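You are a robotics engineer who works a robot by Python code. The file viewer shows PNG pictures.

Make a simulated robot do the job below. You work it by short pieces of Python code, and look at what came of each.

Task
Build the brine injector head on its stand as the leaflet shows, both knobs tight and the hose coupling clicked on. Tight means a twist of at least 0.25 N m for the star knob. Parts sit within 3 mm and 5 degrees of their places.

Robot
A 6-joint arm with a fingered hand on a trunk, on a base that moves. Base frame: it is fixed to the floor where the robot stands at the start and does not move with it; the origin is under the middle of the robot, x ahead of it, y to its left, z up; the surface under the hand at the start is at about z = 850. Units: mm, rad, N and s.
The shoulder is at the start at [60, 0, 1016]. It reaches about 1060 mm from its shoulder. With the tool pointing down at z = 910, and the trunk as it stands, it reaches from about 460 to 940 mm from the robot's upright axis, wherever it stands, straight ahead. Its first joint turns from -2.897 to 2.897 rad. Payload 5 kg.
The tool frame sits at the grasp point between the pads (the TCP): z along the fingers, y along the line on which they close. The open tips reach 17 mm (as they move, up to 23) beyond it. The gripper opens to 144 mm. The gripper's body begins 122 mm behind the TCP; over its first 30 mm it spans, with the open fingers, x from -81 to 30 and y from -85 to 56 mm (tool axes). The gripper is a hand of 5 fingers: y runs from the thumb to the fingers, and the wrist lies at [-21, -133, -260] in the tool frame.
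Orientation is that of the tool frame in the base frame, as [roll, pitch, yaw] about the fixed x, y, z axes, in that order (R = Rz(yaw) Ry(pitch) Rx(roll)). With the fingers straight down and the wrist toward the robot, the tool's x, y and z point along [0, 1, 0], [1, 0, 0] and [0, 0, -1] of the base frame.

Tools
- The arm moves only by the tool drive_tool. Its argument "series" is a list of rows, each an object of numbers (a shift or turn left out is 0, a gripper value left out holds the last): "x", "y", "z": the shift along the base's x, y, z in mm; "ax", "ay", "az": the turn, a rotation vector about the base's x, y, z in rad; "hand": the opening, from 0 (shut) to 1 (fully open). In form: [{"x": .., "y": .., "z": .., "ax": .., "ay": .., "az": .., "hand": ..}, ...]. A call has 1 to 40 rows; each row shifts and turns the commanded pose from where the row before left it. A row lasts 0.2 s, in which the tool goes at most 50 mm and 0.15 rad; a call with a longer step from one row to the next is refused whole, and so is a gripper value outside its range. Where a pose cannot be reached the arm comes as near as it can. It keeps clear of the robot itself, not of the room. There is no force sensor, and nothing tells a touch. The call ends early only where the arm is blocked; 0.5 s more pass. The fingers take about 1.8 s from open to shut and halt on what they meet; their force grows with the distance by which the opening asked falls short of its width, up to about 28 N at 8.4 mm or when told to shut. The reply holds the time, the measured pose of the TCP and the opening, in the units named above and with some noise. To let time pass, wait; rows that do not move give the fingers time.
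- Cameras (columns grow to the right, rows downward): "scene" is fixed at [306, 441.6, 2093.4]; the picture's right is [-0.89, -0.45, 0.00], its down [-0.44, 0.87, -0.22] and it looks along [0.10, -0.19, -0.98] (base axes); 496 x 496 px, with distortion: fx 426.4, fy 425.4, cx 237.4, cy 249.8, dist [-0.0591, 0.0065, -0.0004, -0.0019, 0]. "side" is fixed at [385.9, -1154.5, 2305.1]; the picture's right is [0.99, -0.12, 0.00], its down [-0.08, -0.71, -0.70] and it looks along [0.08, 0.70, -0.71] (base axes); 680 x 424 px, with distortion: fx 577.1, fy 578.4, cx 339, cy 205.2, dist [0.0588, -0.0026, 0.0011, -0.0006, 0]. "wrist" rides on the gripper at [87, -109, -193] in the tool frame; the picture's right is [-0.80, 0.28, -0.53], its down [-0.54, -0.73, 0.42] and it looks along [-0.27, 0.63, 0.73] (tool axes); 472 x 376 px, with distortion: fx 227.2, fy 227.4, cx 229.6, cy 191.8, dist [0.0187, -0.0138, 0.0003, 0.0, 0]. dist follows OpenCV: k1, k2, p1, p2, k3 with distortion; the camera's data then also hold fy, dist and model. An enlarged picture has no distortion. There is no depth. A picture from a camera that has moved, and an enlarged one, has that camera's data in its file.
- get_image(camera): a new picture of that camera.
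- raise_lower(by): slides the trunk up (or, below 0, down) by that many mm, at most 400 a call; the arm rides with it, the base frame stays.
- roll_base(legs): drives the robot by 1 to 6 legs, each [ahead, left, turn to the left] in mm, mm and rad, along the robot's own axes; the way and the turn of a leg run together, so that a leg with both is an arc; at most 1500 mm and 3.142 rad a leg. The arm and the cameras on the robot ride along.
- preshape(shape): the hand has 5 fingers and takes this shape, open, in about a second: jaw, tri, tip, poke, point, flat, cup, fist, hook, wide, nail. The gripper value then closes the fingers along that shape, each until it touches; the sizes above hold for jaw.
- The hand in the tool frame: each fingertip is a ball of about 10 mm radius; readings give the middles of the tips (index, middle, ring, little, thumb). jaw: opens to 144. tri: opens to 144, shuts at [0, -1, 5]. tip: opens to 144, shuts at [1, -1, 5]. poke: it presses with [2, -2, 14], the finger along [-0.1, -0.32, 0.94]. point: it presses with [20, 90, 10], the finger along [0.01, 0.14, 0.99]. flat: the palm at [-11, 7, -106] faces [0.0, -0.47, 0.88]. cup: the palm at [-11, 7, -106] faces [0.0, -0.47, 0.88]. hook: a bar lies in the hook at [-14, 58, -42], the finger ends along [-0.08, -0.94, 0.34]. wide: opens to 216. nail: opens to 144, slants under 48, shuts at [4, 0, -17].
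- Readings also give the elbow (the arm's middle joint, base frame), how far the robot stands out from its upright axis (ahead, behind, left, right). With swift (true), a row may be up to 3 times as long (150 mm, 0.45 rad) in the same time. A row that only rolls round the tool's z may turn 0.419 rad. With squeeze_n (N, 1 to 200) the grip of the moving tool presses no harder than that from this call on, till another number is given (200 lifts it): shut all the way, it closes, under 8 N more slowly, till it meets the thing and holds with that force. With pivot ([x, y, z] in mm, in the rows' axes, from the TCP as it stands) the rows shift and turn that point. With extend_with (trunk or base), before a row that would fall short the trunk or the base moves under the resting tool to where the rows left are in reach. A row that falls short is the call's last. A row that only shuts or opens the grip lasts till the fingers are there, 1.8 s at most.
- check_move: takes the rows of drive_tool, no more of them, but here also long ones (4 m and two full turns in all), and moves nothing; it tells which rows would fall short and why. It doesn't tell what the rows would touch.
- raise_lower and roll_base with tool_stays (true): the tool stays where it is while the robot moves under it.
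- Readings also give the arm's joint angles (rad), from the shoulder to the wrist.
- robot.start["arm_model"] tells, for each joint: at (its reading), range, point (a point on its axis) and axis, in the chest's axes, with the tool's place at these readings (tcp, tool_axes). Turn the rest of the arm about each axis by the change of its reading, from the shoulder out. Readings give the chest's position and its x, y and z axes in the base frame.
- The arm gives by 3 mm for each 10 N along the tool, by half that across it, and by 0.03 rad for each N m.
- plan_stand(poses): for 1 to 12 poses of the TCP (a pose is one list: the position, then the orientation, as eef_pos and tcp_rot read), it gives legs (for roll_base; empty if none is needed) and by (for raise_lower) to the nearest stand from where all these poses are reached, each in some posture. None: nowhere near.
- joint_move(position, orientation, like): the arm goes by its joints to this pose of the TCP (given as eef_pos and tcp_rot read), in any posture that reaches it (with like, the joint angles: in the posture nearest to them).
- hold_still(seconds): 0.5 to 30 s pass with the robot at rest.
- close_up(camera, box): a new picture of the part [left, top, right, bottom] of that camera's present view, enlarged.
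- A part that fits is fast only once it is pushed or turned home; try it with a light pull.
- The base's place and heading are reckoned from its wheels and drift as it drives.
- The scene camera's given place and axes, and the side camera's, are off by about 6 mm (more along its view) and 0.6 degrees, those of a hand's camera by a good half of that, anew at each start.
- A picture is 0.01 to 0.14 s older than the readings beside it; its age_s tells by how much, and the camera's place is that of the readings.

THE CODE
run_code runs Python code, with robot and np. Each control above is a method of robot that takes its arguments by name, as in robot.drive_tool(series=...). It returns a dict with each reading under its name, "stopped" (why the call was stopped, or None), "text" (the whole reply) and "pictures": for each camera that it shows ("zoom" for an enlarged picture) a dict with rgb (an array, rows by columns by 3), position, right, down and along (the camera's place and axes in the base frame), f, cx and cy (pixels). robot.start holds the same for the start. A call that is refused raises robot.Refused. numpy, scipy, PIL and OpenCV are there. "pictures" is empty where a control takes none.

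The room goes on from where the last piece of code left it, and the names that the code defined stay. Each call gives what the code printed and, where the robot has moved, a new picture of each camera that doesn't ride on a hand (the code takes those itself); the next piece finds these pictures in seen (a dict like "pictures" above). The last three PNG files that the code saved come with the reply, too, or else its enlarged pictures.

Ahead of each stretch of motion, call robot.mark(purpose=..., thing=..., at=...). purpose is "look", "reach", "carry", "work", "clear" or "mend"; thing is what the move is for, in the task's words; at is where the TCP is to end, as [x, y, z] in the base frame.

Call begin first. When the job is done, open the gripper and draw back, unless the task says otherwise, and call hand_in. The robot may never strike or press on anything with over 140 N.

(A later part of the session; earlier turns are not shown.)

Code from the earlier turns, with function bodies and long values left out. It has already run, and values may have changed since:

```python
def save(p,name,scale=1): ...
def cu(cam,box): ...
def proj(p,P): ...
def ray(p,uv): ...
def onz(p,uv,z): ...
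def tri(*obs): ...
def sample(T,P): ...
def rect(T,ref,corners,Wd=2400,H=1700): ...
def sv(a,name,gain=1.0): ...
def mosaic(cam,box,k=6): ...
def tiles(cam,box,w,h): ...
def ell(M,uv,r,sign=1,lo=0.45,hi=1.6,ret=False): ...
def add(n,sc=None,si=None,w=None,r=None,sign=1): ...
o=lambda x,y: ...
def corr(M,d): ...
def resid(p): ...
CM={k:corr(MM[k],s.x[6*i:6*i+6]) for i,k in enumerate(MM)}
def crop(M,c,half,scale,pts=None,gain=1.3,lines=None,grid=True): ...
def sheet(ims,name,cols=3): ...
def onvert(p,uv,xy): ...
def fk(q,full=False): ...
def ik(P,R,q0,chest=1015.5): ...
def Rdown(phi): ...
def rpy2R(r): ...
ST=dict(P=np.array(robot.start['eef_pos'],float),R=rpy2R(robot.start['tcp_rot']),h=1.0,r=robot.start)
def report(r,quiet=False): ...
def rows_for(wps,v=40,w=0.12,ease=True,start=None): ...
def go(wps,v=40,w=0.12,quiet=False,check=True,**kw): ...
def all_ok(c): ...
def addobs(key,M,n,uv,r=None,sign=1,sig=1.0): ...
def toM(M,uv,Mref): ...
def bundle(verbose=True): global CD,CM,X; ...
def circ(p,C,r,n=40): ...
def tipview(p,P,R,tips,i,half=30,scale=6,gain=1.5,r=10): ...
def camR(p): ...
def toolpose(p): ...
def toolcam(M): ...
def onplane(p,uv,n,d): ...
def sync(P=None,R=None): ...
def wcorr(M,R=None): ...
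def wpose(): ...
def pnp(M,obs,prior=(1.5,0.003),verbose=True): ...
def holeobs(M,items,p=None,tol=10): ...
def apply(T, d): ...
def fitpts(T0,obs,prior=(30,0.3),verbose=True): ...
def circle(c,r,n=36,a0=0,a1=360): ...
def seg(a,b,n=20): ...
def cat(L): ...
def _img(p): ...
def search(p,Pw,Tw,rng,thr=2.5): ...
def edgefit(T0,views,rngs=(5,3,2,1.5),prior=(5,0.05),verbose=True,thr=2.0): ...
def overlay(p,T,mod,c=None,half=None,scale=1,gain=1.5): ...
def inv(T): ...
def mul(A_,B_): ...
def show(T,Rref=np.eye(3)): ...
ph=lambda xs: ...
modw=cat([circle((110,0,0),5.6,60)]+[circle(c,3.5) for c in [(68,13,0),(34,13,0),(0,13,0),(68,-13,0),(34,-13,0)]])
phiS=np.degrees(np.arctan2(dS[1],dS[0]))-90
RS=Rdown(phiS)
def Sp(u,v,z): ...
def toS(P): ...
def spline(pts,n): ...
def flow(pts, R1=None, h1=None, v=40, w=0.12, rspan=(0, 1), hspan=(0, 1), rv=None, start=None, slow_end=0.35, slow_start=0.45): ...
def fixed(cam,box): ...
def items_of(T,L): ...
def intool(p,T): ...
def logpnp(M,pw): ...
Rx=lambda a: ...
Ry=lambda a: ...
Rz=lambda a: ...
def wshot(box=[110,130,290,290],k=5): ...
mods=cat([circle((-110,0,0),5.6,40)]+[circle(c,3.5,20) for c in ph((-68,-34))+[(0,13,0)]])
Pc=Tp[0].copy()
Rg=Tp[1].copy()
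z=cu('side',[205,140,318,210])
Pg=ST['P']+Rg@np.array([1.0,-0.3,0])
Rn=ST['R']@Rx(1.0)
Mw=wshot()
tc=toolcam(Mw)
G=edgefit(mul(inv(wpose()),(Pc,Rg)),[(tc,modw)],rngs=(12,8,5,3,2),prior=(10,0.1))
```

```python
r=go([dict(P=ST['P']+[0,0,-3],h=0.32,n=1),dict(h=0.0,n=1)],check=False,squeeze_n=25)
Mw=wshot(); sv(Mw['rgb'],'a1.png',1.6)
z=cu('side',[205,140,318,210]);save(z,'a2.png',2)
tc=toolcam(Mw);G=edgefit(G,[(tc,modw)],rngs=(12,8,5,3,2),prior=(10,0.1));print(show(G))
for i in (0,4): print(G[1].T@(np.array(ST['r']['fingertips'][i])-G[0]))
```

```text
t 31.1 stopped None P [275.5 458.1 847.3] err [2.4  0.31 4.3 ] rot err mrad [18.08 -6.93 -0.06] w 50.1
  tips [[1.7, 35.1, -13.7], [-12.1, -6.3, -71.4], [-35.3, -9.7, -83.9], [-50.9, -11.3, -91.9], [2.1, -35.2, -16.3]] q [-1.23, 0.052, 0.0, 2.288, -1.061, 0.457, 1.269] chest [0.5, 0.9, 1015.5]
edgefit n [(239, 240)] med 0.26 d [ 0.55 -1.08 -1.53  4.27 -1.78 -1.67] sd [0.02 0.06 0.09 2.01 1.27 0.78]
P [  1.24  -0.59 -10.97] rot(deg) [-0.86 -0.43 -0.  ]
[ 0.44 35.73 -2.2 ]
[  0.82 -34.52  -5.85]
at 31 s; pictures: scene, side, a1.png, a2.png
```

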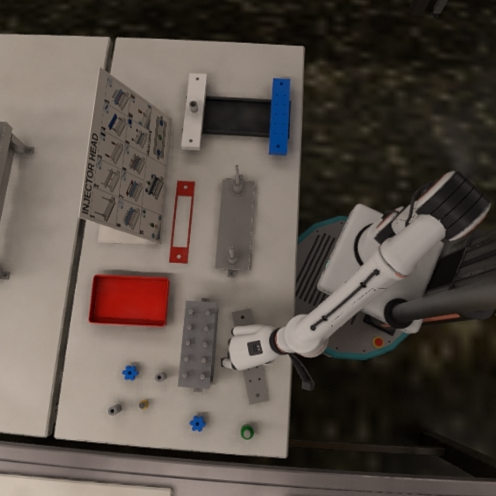

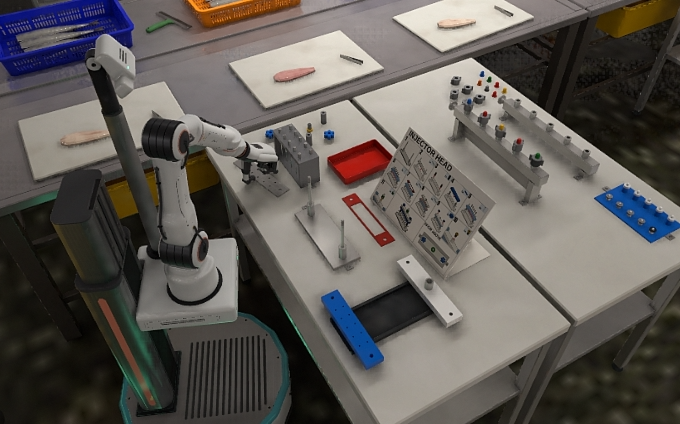

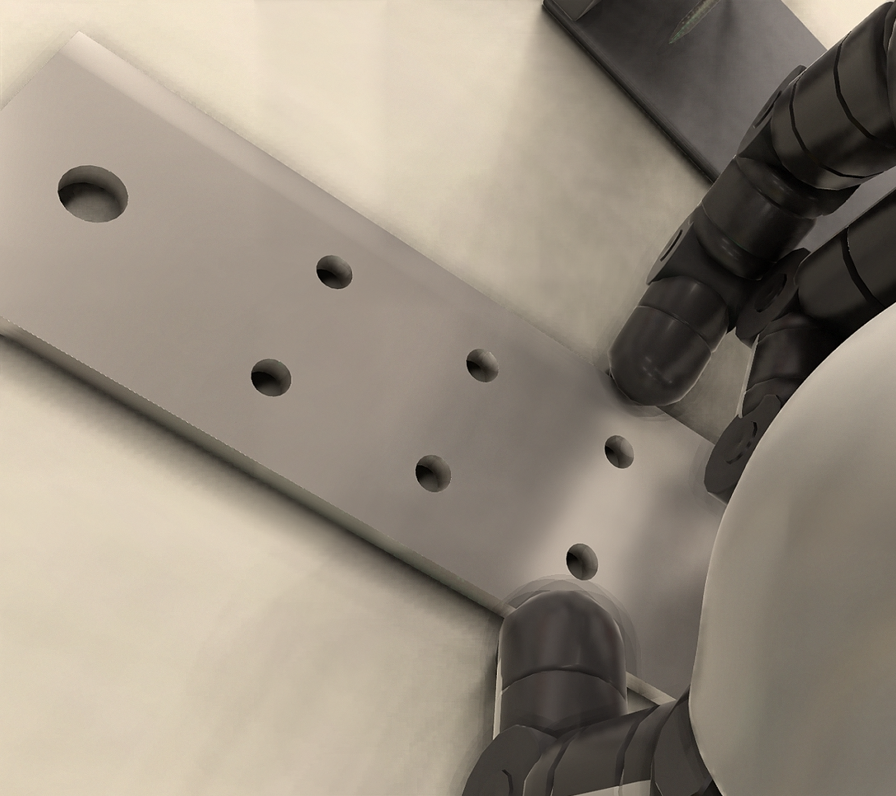

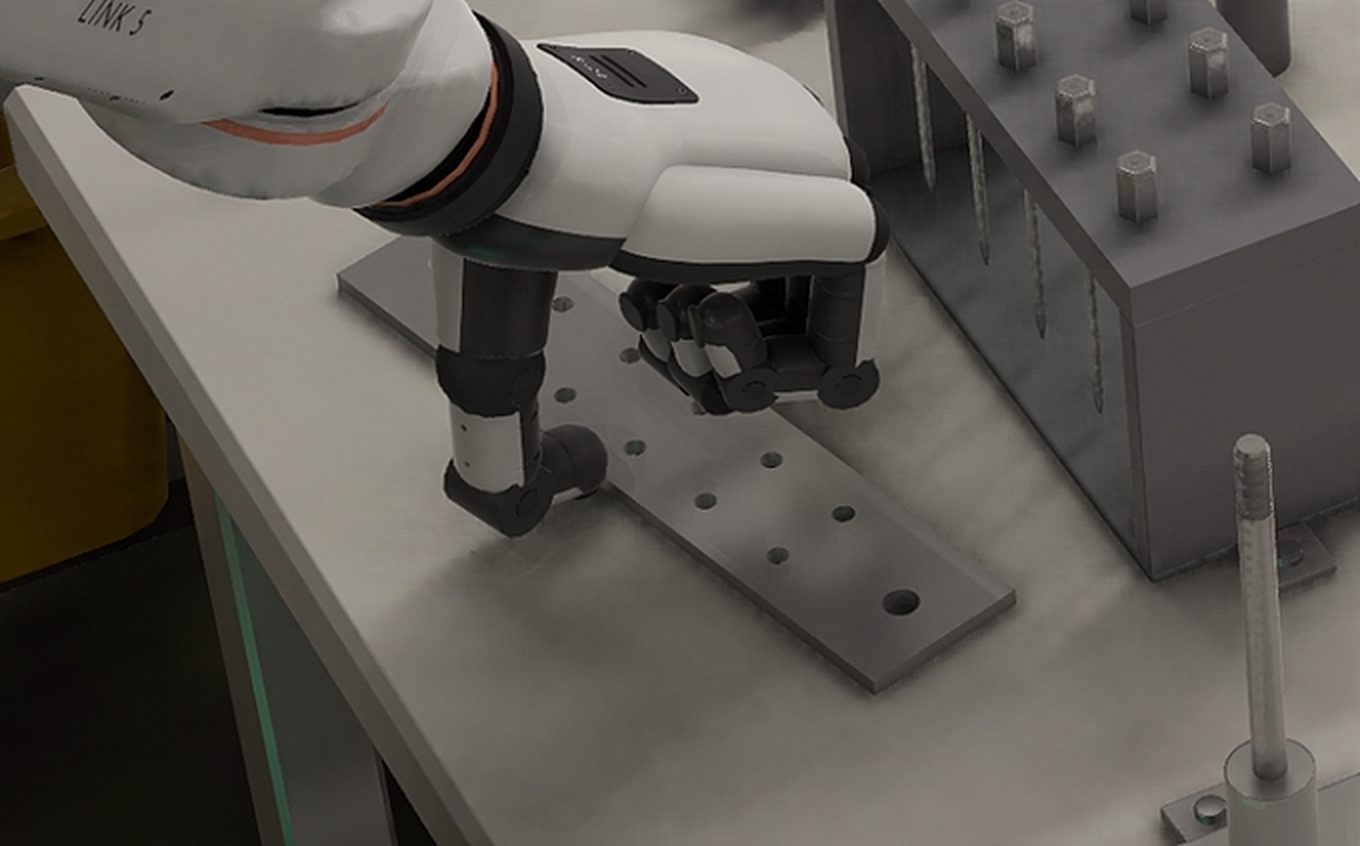

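```python
robot.mark(purpose='carry',thing='grey stripper plate',at=[486.5,134.5,907.])
r=go([dict(P=ST['P']+[0,0,32],n=4)],check=False)
Mw=wshot(); sv(Mw['rgb'],'a1.png',1.6)
z=cu('side',[205,135,318,205]);save(z,'a2.png',2)
tc=toolcam(Mw);G=edgefit(G,[(tc,modw)],rngs=(14,9,5,3,2),prior=(10,0.1));print(show(G))
for i in (0,4): print(G[1].T@(np.array(ST['r']['fingertips'][i])-G[0]))
overlay(tc,G,modw,scale=1.5).save('a3.png')
```

```text
t 32.4 stopped None P [272.9 457.  876.8] err [-0.2  -0.79  1.8 ] rot err mrad [11.59 -1.84  2.99] w 30.7
  tips [[3.0, 22.5, -16.2], [-12.2, -6.1, -67.6], [-34.9, -10.5, -78.8], [-50.4, -11.9, -87.9], [3.4, -26.8, -17.6]] q [-1.234, -0.005, 0.0, 2.265, -0.929, 0.525, 1.089] chest [0.5, 0.9, 1015.4]
edgefit n [(72, 240)] med 0.29 d [   1.22    7.17   -3.    741.66 -108.57   76.  ] sd [ 0.64  0.52  0.69  5.08 16.14 22.59]
P [  2.46   6.58 -13.97] rot(deg) [41.66 -6.65  4.15]
[  0.65  10.33 -12.31]
[ -0.4  -27.36  19.48]
at 33 s; pictures: scene, side, a1.png, a2.png, a3.png
```

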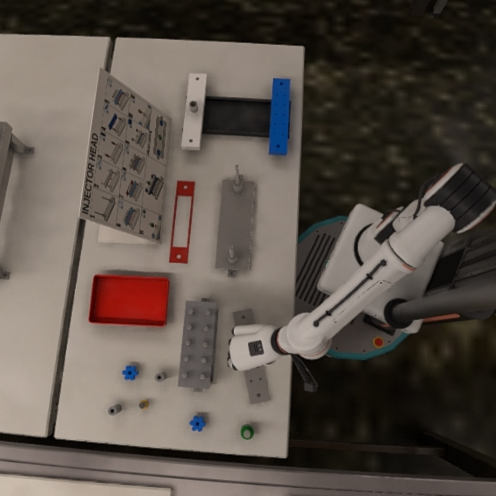

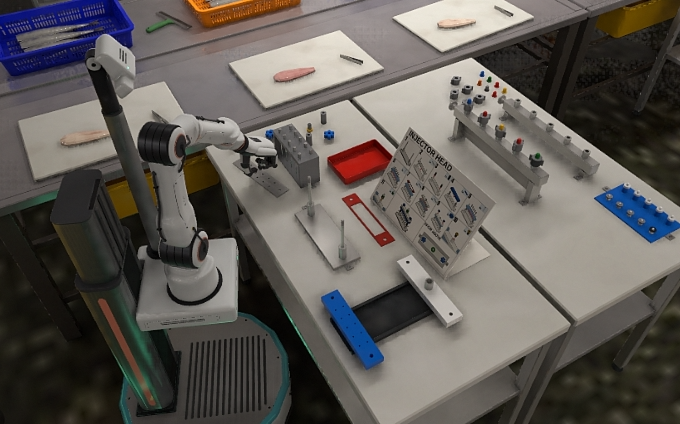

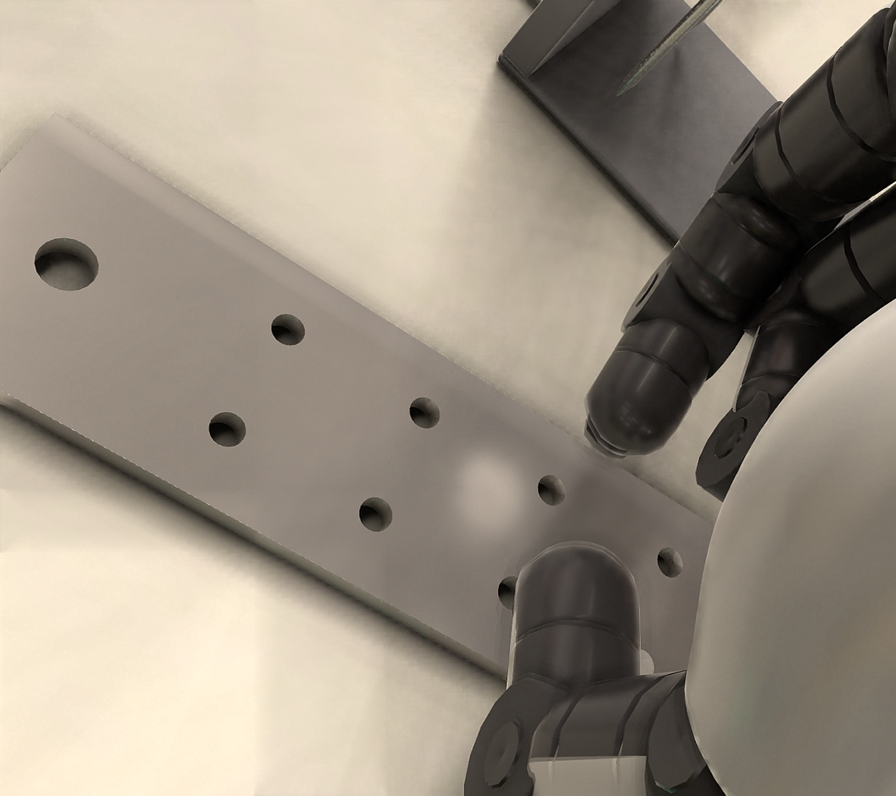

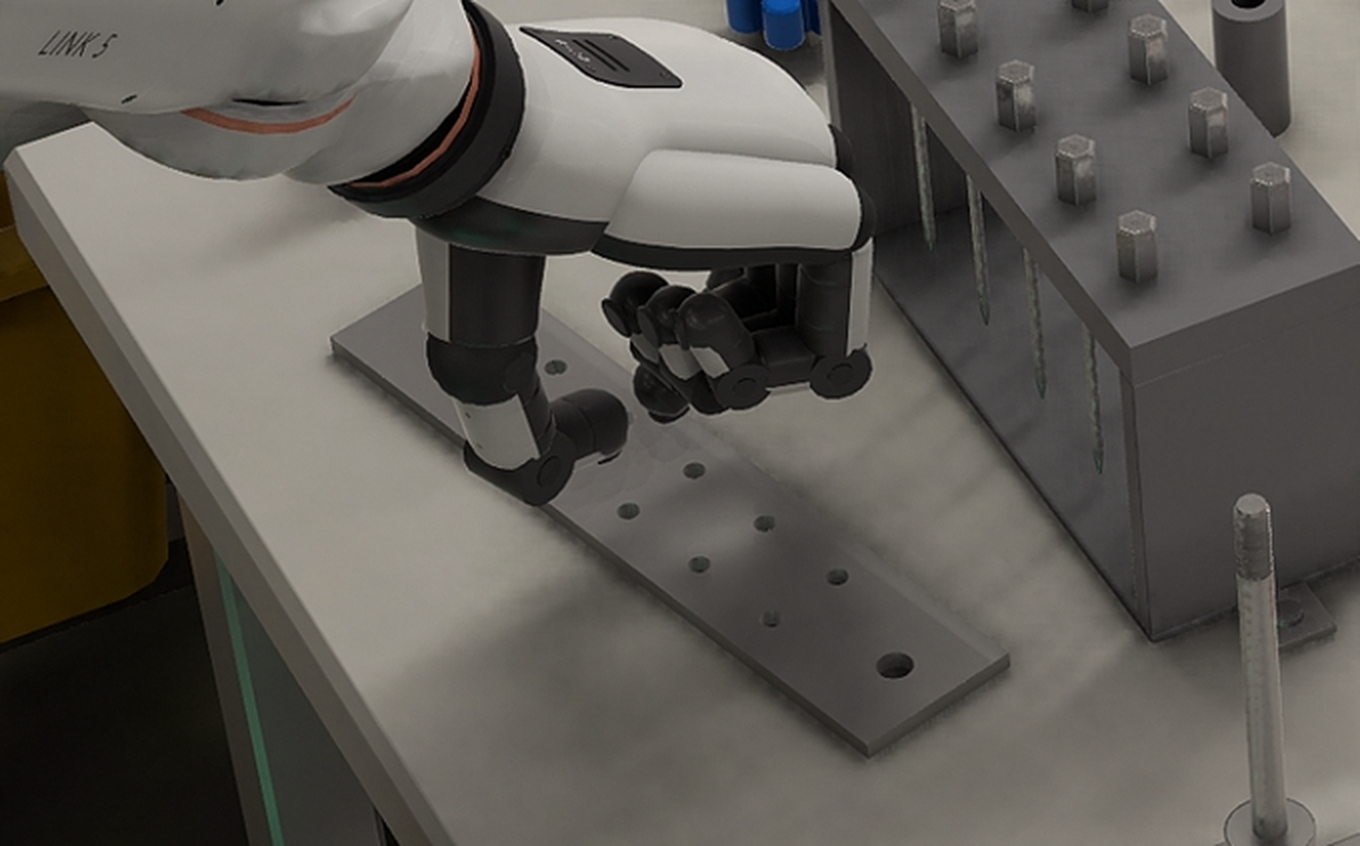

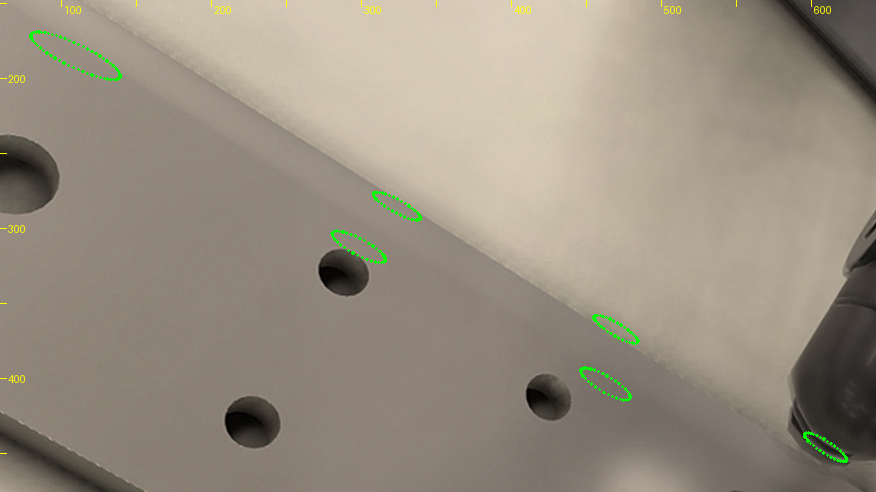

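```python
zs=corr(z,CD['si'])
Tp=edgefit((Pc-2*Rg[:,1],Rg),[(zs,mods)],rngs=(6,4,2,1.5),prior=[4,4,0.01,1e-4,1e-4,0.05]);print(show(Tp,Rg))
G=edgefit(mul(inv(wpose()),Tp),[(tc,modw)],rngs=(10,6,3,2),prior=(10,0.1));print(show(G))
Tt=mul(Tp,inv(G));print(show(Tt,Rg),ST['P'])
Pc,Rg=Tp[0].copy(),Tp[1].copy();print('plate in S',toS(Pc),np.degrees(np.arctan2(Rg[1,1],Rg[0,1]))-phiS)
si=CM['si'];sc=CM['sc']
print('base corner',toS(onz(si,(565,706),865.5)),toS(tri((sc,(874,738)),(si,(957,962)))[0]),toS(tri((sc,(1065,750)),(si,(797,1030)))[0]),'rack',toS(tri((sc,o(833,229)),(si,(589.5,408)))[0]))
print('base top',toS(tri((CM['w0'],(969,1072)),(si,(565,706)))[0]),toS(tri((CM['w0'],(972,864)),(si,(716,647)))[0]))
sync(*Tt)
robot.mark(purpose='mend',thing='grey stripper plate',at=[float(x) for x in Pc+Rg@np.array([-40,0,-7.5])])
r=go([dict(P=Pc+Rg@np.array([-20,-32,-45]),R=Rg,h=0.2,n=2)],check=False,squeeze_n=200)
r=robot.preshape(shape='tri');ST['h']=1.0;report(r)
```

```text
edgefit n [(138, 140)] med 0.13 d [ 0.2   0.55  0.    0.   -0.    2.11] sd [0.1  0.08 0.01 0.1  0.1  1.35]
P [271.77 458.75 859.1 ] rot(deg) [-0.    0.   -0.12]
edgefit n [(239, 240)] med 0.2 d [-1.19 -0.36  1.03 -6.51  0.53 -0.94] sd [0.02 0.05 0.09 2.33 1.38 0.71]
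P [ 0.92  0.62 17.89] rot(deg) [-1.41 -0.21 -0.05]
P [272.24 457.86 876.99] rot(deg) [ 1.41  0.21 -0.07] [273.1  457.79 875.  ]
plate in S [382.08 -72.6  859.1 ] 15.32827012136542
base corner [137.65 -49.2  865.5 ] [-138.34   48.63  865.39] [-137.58  -49.31  867.29] rack [250.54  30.32 973.12]
base top [139.31 -49.81 863.57] [139.67  49.49 861.77]
t 34.2 stopped None P [258.  421.4 902.1] err [-0.91 -1.87 -2.  ] rot err mrad [ 6.69 -6.94 -2.09] w 24.5
  tips [[3.0, 24.8, -16.2], [-11.5, -5.2, -66.7], [-34.9, -10.5, -78.8], [-50.4, -11.9, -87.9], [3.6, -24.8, -17.7]] q [-1.253, -0.161, 0.0, 2.365, -0.934, 0.576, 1.065] chest [0.4, 0.7, 1015.4]
t 35.1 stopped None P [257.6 421.7 901.9] err [-1.31 -1.57 -2.2 ] rot err mrad [ 4.23 -3.79 -2.09] w 136.0
  tips [[10.8, 77.9, 6.2], [-11.7, 77.4, 5.7], [-34.9, -10.5, -78.8], [-50.4, -11.9, -87.9], [1.1, -80.4, 3.7]] q [-1.253, -0.159, 0.0, 2.361, -0.925, 0.579, 1.054] chest [0.4, 0.7, 1015.5]
at 35 s; pictures: scene, side
```

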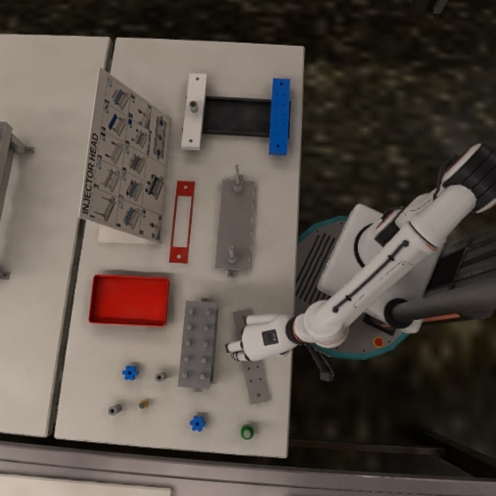

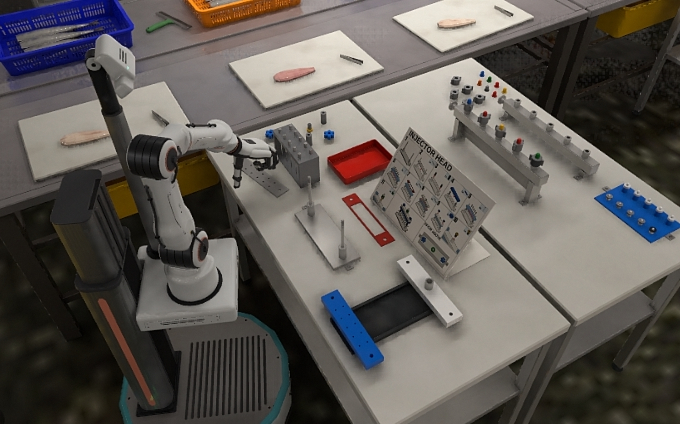

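```python
Pg=Pc+Rg@np.array([-40,0.6,0]);Pg[2]=866.0
w1=flow([Pg+Rg@np.array([4,-10,-36]),Pg+[0,0,22],Pg],Rg,0.49,v=22,hspan=(0,0.45))
Pend=Sp(238,-75,859.1);d=Pend-Pc
Rp=lambda a:Rg@Ry(a)   # pitch about the pinch line
print((Rg@Ry(-4))[:,0])
w2=[dict(P=Pg+d*0.3+[0,0,8],R=Rp(-1.5),h=0,v=25),dict(P=Pg+d*0.7+[0,0,17],R=Rp(-4),v=25),dict(P=Pg+d+[0,0,17],v=20),dict(P=Pg+d+[0,0,8],n=1)]
rows,_=rows_for(w1+w2);print(len(rows));print(robot.check_move(series=rows)['text'])
print(ik(Pg+d+[0,0,8],Rp(-4),ST['r']['joint angles']))
```

```text
[-0.61  0.79 -0.07]
17
every row is in reach
fingertips at the last pose, as now bent (base frame): [[407.0, 352.0, 867.0], [423.0, 333.0, 868.0], [361.0, 263.0, 953.0], [369.0, 250.0, 963.0], [287.0, 242.0, 869.0]]
(array([-0.84, -0.28,  0.  ,  2.54, -0.67,  0.34,  0.58]), np.float64(3.061066459050037e-13))
at 35 s; pictures: scene, side
```

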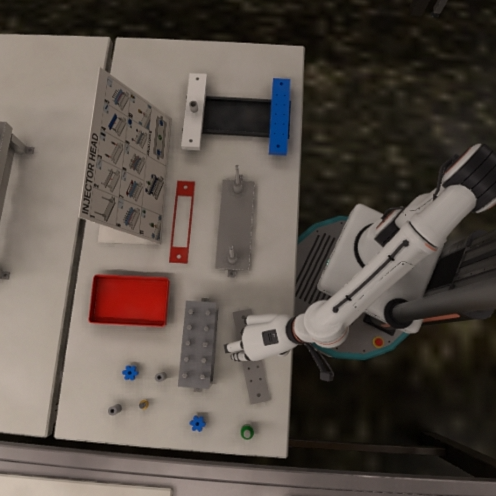

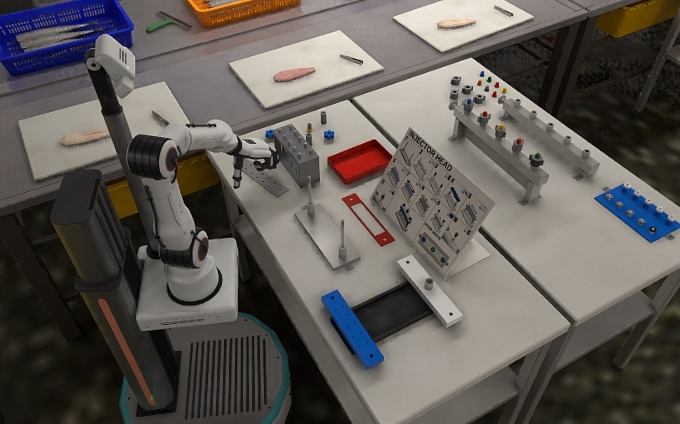

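```python
r=go(w1,check=False)
Mw=wshot();tc=toolcam(Mw);G=edgefit(mul(inv(wpose()),(Pc,Rg)),[(tc,modw)],rngs=(12,8,5,3,2),prior=(10,0.1));print(show(G))
for i in (0,1,4): print(G[1].T@(np.array(ST['r']['fingertips'][i])-G[0]))
tipsrel=[G[1].T@(np.array(ST['r']['fingertips'][i])-G[0]) for i in (0,1,4)]
assert min(abs(t[1]) for t in tipsrel)>37
r=go([dict(P=ST['P']+[0,0,-2],h=0.43,n=1),dict(h=0,n=1)],check=False)
Mw=wshot();tc=toolcam(Mw);G=edgefit(G,[(tc,modw)],rngs=(12,8,5,3,2),prior=(10,0.1));print(show(G));sv(Mw['rgb'],'a1.png',1.6)
for i in (0,1,4): print(G[1].T@(np.array(ST['r']['fingertips'][i])-G[0]))
```

```text
t 37.2 stopped None P [296.2 429.2 867.3] err [-0.71  1.58  1.3 ] rot err mrad [2.72 1.38 1.92] w 69.1
  tips [[12.5, 44.5, 5.7], [-12.1, 44.6, 5.1], [-34.9, -10.5, -78.8], [-52.2, -11.7, -88.6], [-0.3, -46.0, 4.3]] q [-1.154, -0.038, 0.0, 2.337, -0.97, 0.438, 1.115] chest [0.3, 0.4, 1015.7]
edgefit n [(178, 240)] med 0.25 d [-0.17 -0.58 -0.89 -2.77  2.74 -1.83] sd [0.02 0.07 0.13 2.65 1.94 1.02]
P [38.1  -0.61  8.51] rot(deg) [-0.19  0.   -0.02]
[-25.61  45.11  -2.66]
[-50.21  45.2   -3.26]
[-38.38 -45.39  -4.36]
t 38.3 stopped None P [296.8 430.3 868.9] err [-0.11  2.68  4.9 ] rot err mrad [15.73 -8.77 -2.14] w 45.2
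  tips [[11.7, 29.4, 3.6], [-12.1, 32.2, 3.9], [-35.2, -9.9, -87.4], [-51.5, -9.8, -95.4], [0.4, -26.1, 2.4]] q [-1.157, -0.044, 0.0, 2.344, -1.014, 0.431, 1.168] chest [0.1, 0.4, 1015.5]
edgefit n [(177, 240)] med 0.25 d [ -0.39  -0.74   1.28  15.12  -3.91 -11.5 ] sd [0.02 0.07 0.13 2.6  1.97 1.05]
P [37.71 -1.35  9.79] rot(deg) [ 0.67 -0.22 -0.68]
[-26.4   30.36  -6.44]
[-50.23  32.89  -6.08]
[-37.04 -25.28  -6.95]
at 38 s; pictures: scene, side, a1.png
```

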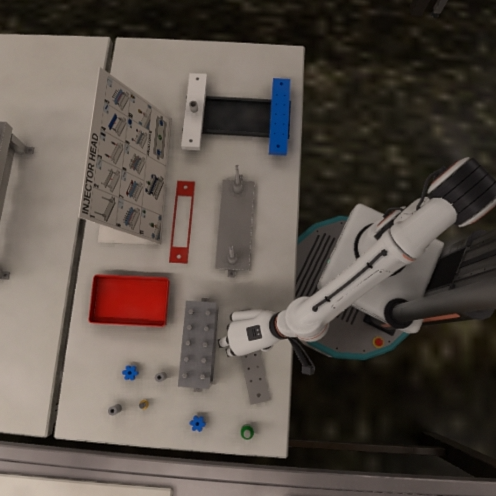

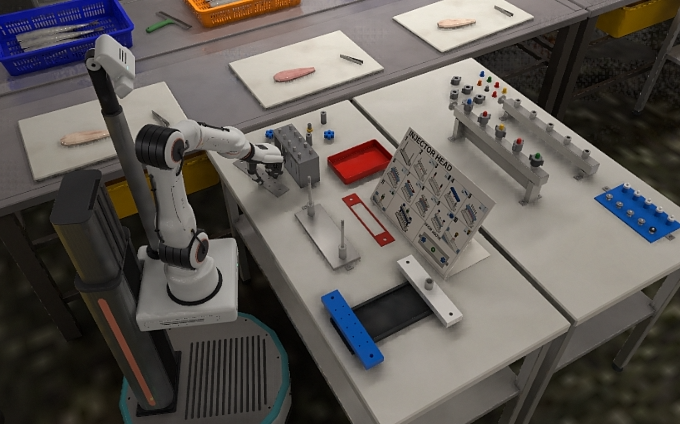

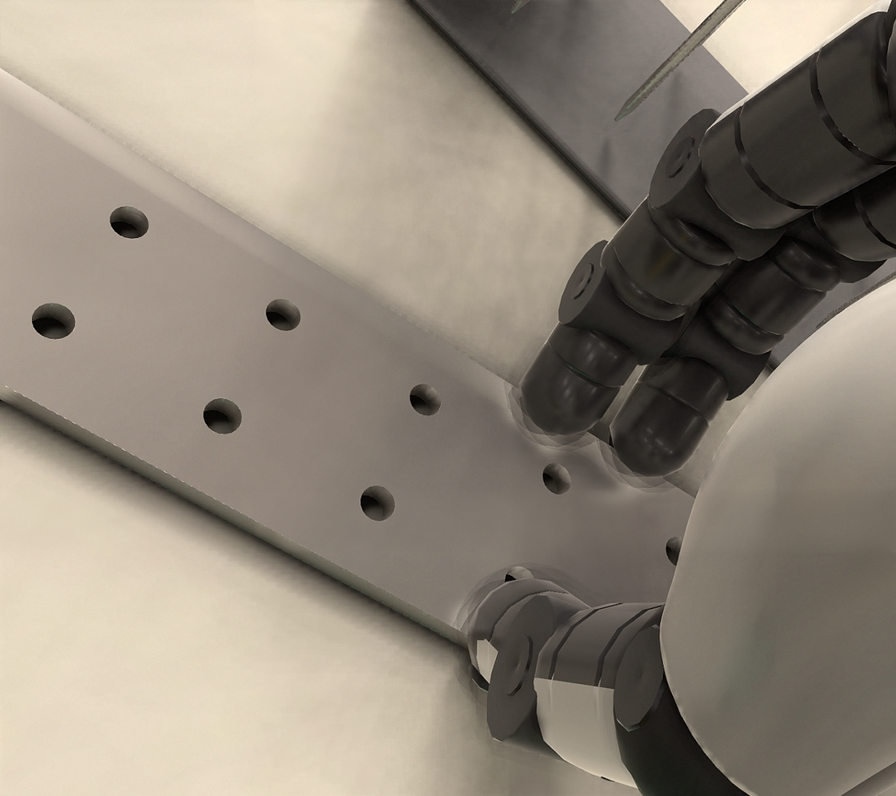

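```python
w2=[dict(P=Pg+d*0.35+[0,0,5],R=Rp(-1),h=0,v=27),dict(P=Pg+d*0.7+[0,0,21],R=Rp(-4.5),v=27),dict(P=Pg+d+[0,0,21],v=23),dict(P=Pg+d+[0,0,9],R=Rp(-3),n=2)]
r=go(w2,check=False)
Mw=wshot();sv(Mw['rgb'],'a1.png',1.6)
z=cu('side',[240,160,353,230]);save(z,'a2.png',2)
z=cu('scene',[190,240,300,350]);save(z,'a3.png',2)
```

```text
t 40.4 stopped None P [350.9 291.6 878.5] err [ 0.53 -2.21  3.5 ] rot err mrad [  5.82 -10.14  -4.47] w 41.8
  tips [[10.9, 27.5, 4.3], [-12.1, 32.2, 3.9], [-34.9, -5.6, -93.2], [-51.9, -8.6, -99.9], [0.8, -25.5, 2.9]] q [-0.817, -0.298, 0.0, 2.55, -0.599, 0.323, 0.511] chest [-0.5, 0.4, 1015.6]
at 40 s; pictures: scene, side, a1.png, a2.png, a3.png
```

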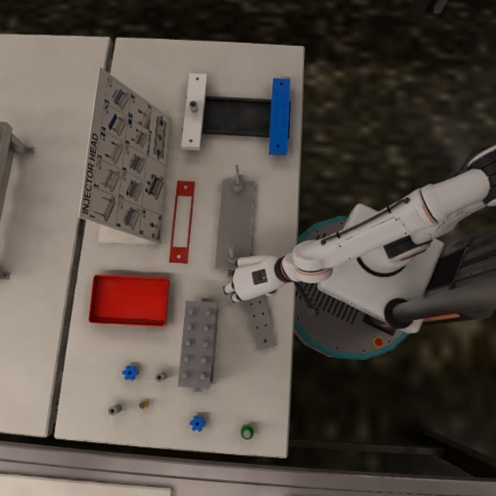

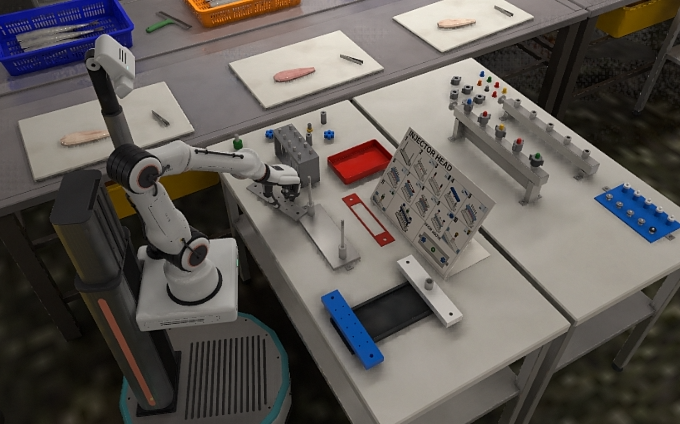

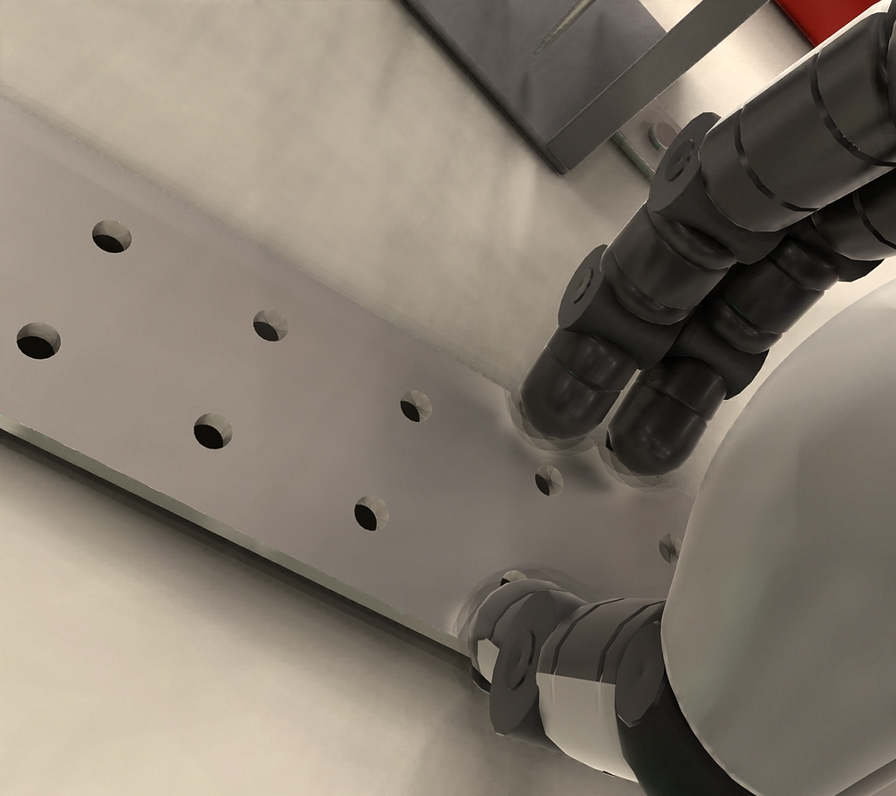

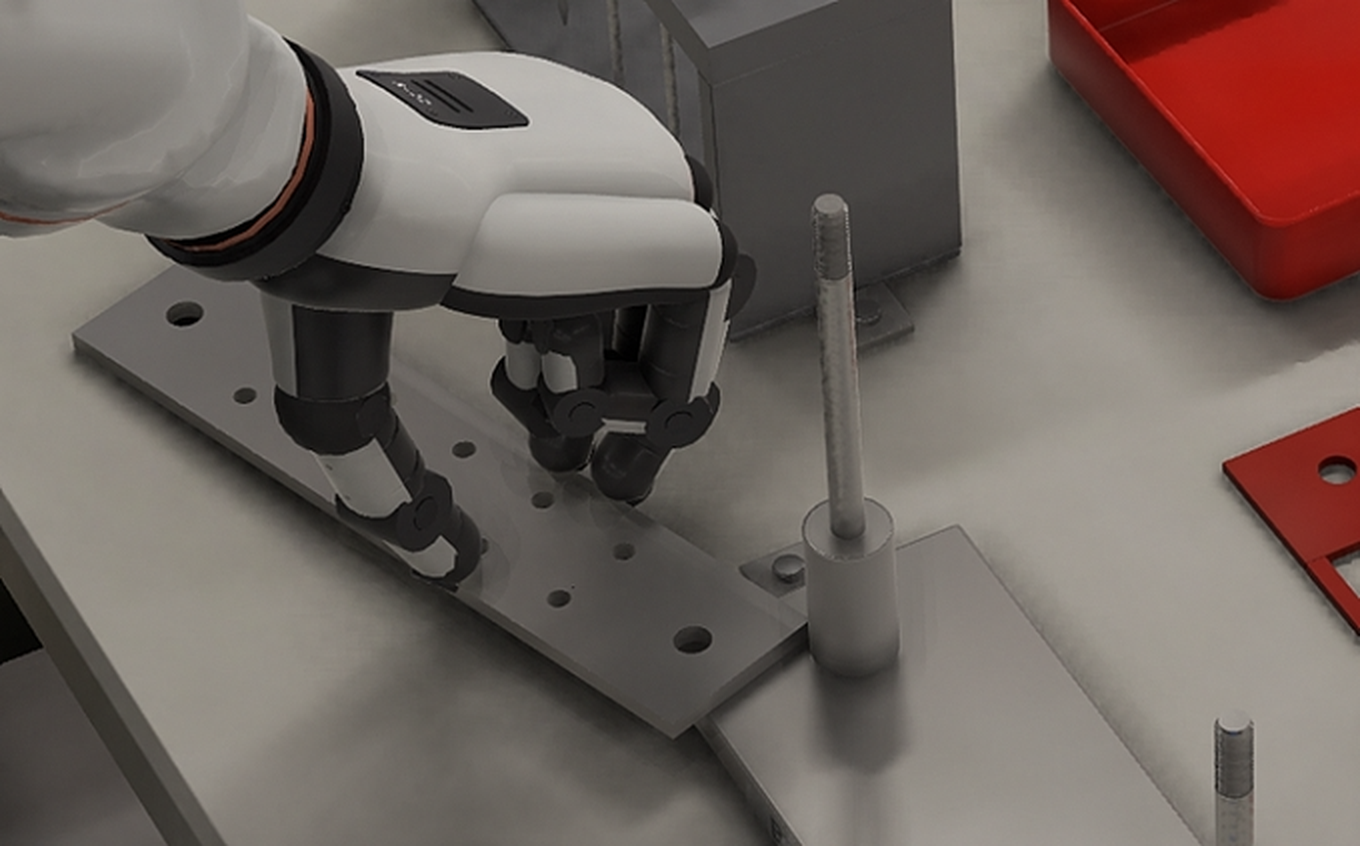

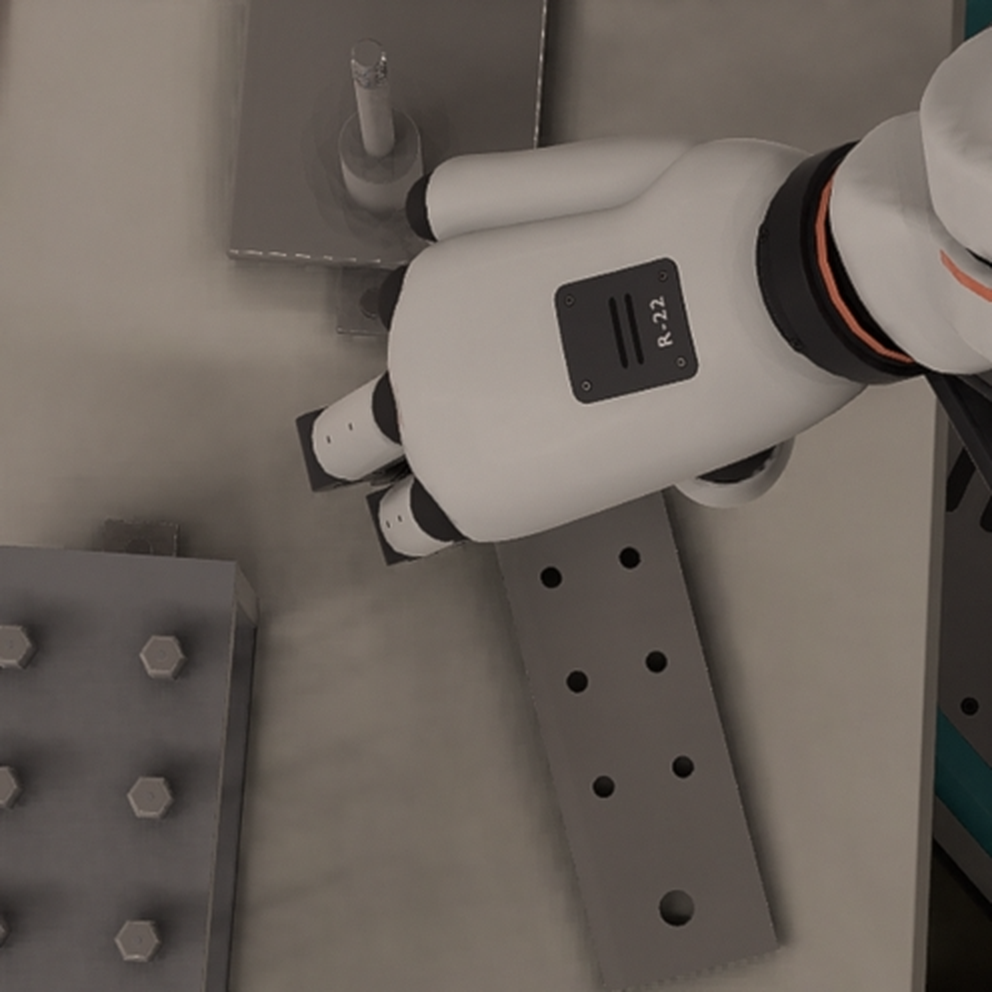

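```python
zc=corr(z,CD['sc']);zs=corr(cu('side',[240,160,353,230]),CD['si'])
obs=[(zs,(-110,0,0),(692/2,638/2)),(zs,(110,0,0),(184/2,313/2)),(zs,(-68,13,0),(623/2,551/2)),(zs,(-68,-13,0),(559/2,598/2)),(zc,(110,0,0),(676/2,907/2)),(zc,(0,13,0),(551/2,577/2)),(zc,(0,-13,0),(629/2,557/2))]
Tp=fitpts((Pend,Rg),obs)
m1=cat([circle((x,0,0),5.6,40) for x in(110,-110)]+[circle(c,3.5,20) for c in ph((-68,))+[(0,13,0),(-34,13,0),(68,-13,0)]]);m2=cat([circle((110,0,0),5.6,40)]+[circle(c,3.5,20) for c in ph((0,34,68))])
Tp=edgefit(Tp,[(zs,m1),(zc,m2)]);print(show(Tp,RS),toS(Tp[0]))
modw2=cat([circle(c,3.5) for c in ph((68,34,0))+[(-34,13,0)]])
tc=toolcam(Mw);G=edgefit(mul(inv(wpose()),Tp),[(tc,modw2)],rngs=(10,6,3,2),prior=(10,0.1));print(show(G))
Tt=mul(Tp,inv(G));print(show(Tt,RS),wpose()[0],ST['P'])
for c in [(-130,28,6),(-130,-28,6),(130,28,6),(130,-28,6)]: print(toS(Tp[0]+Tp[1]@np.array(c)))
```

```text
fitpts res 0.45 0.21
edgefit n [(180, 180), (160, 160)] med 0.16 d [-0.04 -0.06  0.08 -0.08 -0.38 -1.21] sd [0.03 0.05 0.07 2.86 3.24 0.53]
P [325.51 320.68 865.89] rot(deg) [ -0.09  -3.01 -17.92] [233.97 -76.4  865.89]
edgefit n [(231, 252)] med 0.3 d [ -0.93  -0.82  -0.04 -10.02   0.71  -0.55] sd [0.02 0.06 0.11 2.21 1.64 0.84]
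P [38.27 -3.27 10.69] rot(deg) [ 0.3   0.2  -2.83]
P [351.15 292.96 878.69] rot(deg) [ -0.49  -3.15 -15.1 ] [351.01 291.67 878.78] [350.37 293.81 875.  ]
[118.76  -9.72 866.46]
[101.53 -63.01 866.83]
[365.79 -89.67 852.96]
[ 348.56 -142.96  853.33]
at 40 s; pictures: 419_zoom.png
```

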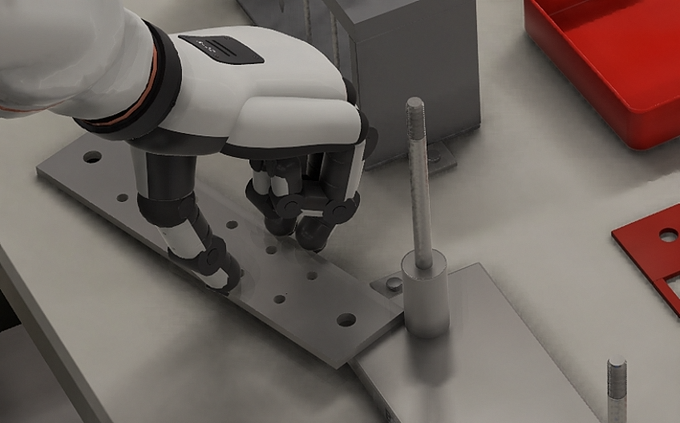

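```python
phiP=np.degrees(np.arctan2(Tp[1][1,1],Tp[1][0,1]));Rg=Rdown(phiP);Pc=Tp[0].copy()
Pg=Pc+Rg@np.array([0,0.6,0]);Pg[2]=865.0
r=go([dict(h=0.5,n=1)],check=False)
r=go([dict(P=Pg+Rg@np.array([-15,0,-8]),R=Rg@Ry(-2),n=1),dict(P=Pg+[0,0,3],n=1),dict(P=Pg,n=1)],check=True)
zs=corr(cu('side',[240,160,353,230]),CD['si']);Tp2=edgefit(Tp,[(zs,m1)],prior=[3,3,.3,.01,.003,.03]);print(show(Tp2,Tp[1]))
Mw=wshot();tc=toolcam(Mw);G=edgefit(mul(inv(wpose()),Tp),[(tc,modw)],rngs=(12,8,5,3,2),prior=(10,0.1));print(show(G));sv(Mw['rgb'],'a1.png',1.6)
for i in (0,1,4): print(G[1].T@(np.array(ST['r']['fingertips'][i])-G[0]))
```

```text
t 41.6 stopped None P [353.1 291.5 873.4] err [ 2.73 -2.31 -1.6 ] rot err mrad [-0.22 -7.26 -1.78] w 72.7
  tips [[11.2, 45.7, 5.8], [-12.2, 45.9, 6.4], [-34.7, -10.5, -77.9], [-52.2, -11.1, -87.3], [0.8, -48.4, 4.8]] q [-0.817, -0.288, 0.0, 2.553, -0.618, 0.312, 0.534] chest [-0.2, 0.6, 1015.8]
check: every row is in reach
fingertips at the last pose, as now bent (base frame): [[355.0, 359.0, 857.0], [371.0, 341.0, 858.0], [341.0, 289.0, 942.0], [351.0, 276.0, 952.0], [291.0, 289.0, 859.0]]
t 42.7 stopped None P [329.1 320.9 867.9] err [ 3.14 -0.17  2.9 ] rot err mrad [ 1.4  -4.85  0.95] w 72.6
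  tips [[11.9, 45.0, 5.1], [-12.2, 45.9, 6.4], [-34.7, -10.5, -77.9], [-52.2, -11.1, -87.3], [-1.6, -47.7, 2.9]] q [-0.909, -0.253, 0.0, 2.543, -0.688, 0.302, 0.658] chest [-0.4, 0.2, 1016.0]
edgefit n [(143, 180)] med 0.11 d [-0.13  0.03 -0.02  1.37 -2.31  0.14] sd [0.06 0.31 0.3  2.9  3.43 0.78]
P [325.38 320.71 865.87] rot(deg) [-0.15 -0.03 -0.  ]
edgefit n [(228, 240)] med 0.29 d [ -0.65  -1.31   0.7  -10.42  -2.57   0.55] sd [0.02 0.06 0.11 2.37 1.38 0.8 ]
P [ 0.7  -3.24  1.6 ] rot(deg) [-0.02 -0.93  0.07]
[11.31 48.22  3.33]
[-12.76  49.15   5.02]
[ -2.33 -44.46   1.32]
at 43 s; pictures: scene, side, a1.png
```

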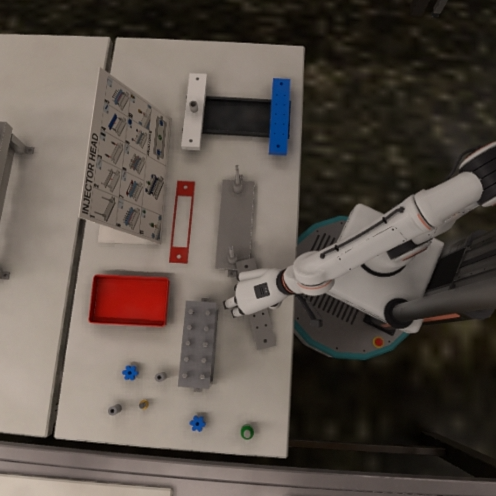

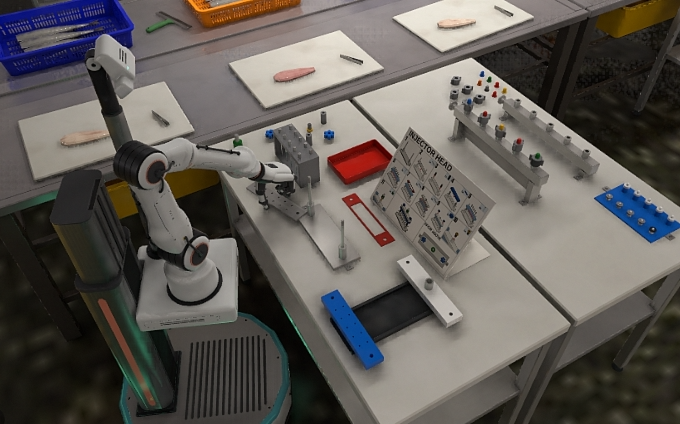

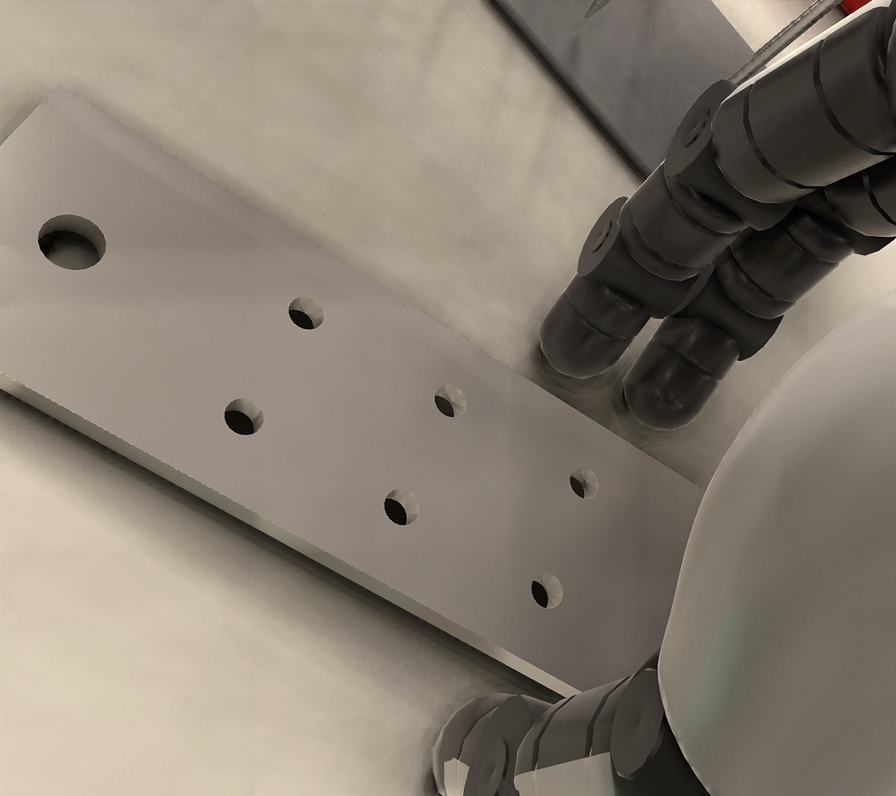

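```python
r=go([dict(P=ST['P']+Rg@np.array([0.5,-1.5,0]),h=0.44,n=1),dict(h=0,n=1)],check=False)
def plate_in_hand(G):
    global Mw,tc
    Mw=wshot();tc=toolcam(Mw);G=edgefit(G,[(tc,modw)],rngs=(12,8,5,3,2),prior=(10,0.1));print(show(G));sv(Mw['rgb'],'a1.png',1.6)
    print([G[1].T@(np.array(ST['r']['fingertips'][i])-G[0]) for i in (0,1,4)]);return G
G=plate_in_hand(G)
robot.mark(purpose='carry',thing='grey stripper plate',at=[486.5,134.5,920.])
r=go([dict(P=ST['P']+Rg@np.array([1,-1,-4]),n=2),dict(P=ST['P']+Rg@np.array([6,-3,-32]),n=3)],check=False)
G=plate_in_hand(G)
z=cu('side',[235,150,348,220]);save(z,'a2.png',2)
```

```text
t 43.6 stopped None P [326.7 321.9 866.7] err [2.2  1.43 1.7 ] rot err mrad [ 6.94 -6.68  1.12] w 54.1
  tips [[11.9, 37.2, 5.0], [-13.7, 36.7, 5.3], [-34.5, -10.5, -85.8], [-50.6, -10.5, -94.1], [-0.1, -33.8, 3.2]] q [-0.911, -0.26, 0.0, 2.55, -0.698, 0.297, 0.675] chest [-0.4, 0.5, 1015.8]
edgefit n [(93, 240)] med 0.09 d [-0.67  3.32  5.87  9.18 -2.11  7.81] sd [0.03 0.1  0.15 2.67 1.96 1.28]
P [0.04 0.08 7.47] rot(deg) [ 0.51 -1.05  0.51]
[array([12.14, 36.99, -3.02]), array([-13.45,  36.72,  -2.25]), array([ -0.51, -33.91,  -3.96])]
t 45.1 stopped None P [319.8 322.5 896.1] err [ 1.49 -0.57 -0.9 ] rot err mrad [ 5.52 -6.58 -0.91] w 39.2
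  tips [[11.7, 28.8, 5.9], [-12.8, 30.1, 3.8], [-34.8, -6.2, -92.6], [-51.3, -8.1, -100.4], [-1.0, -30.2, 4.2]] q [-0.937, -0.328, 0.0, 2.524, -0.606, 0.403, 0.538] chest [-0.2, 0.7, 1015.8]
edgefit n [(17, 240)] med 0.62 d [  1.13  -0.25  -2.73  37.28 -90.55  16.02] sd [ 1.19  1.33  2.19 46.44 62.23 36.  ]
P [ 1.16 -0.17  4.74] rot(deg) [ 2.63 -6.24  1.43]
[array([11.25, 28.7 , -1.35]), array([-13.3 ,  30.57,  -0.85]), array([ -2.88, -29.95,   1.12])]
at 45 s; pictures: scene, side, a1.png, a2.png
```

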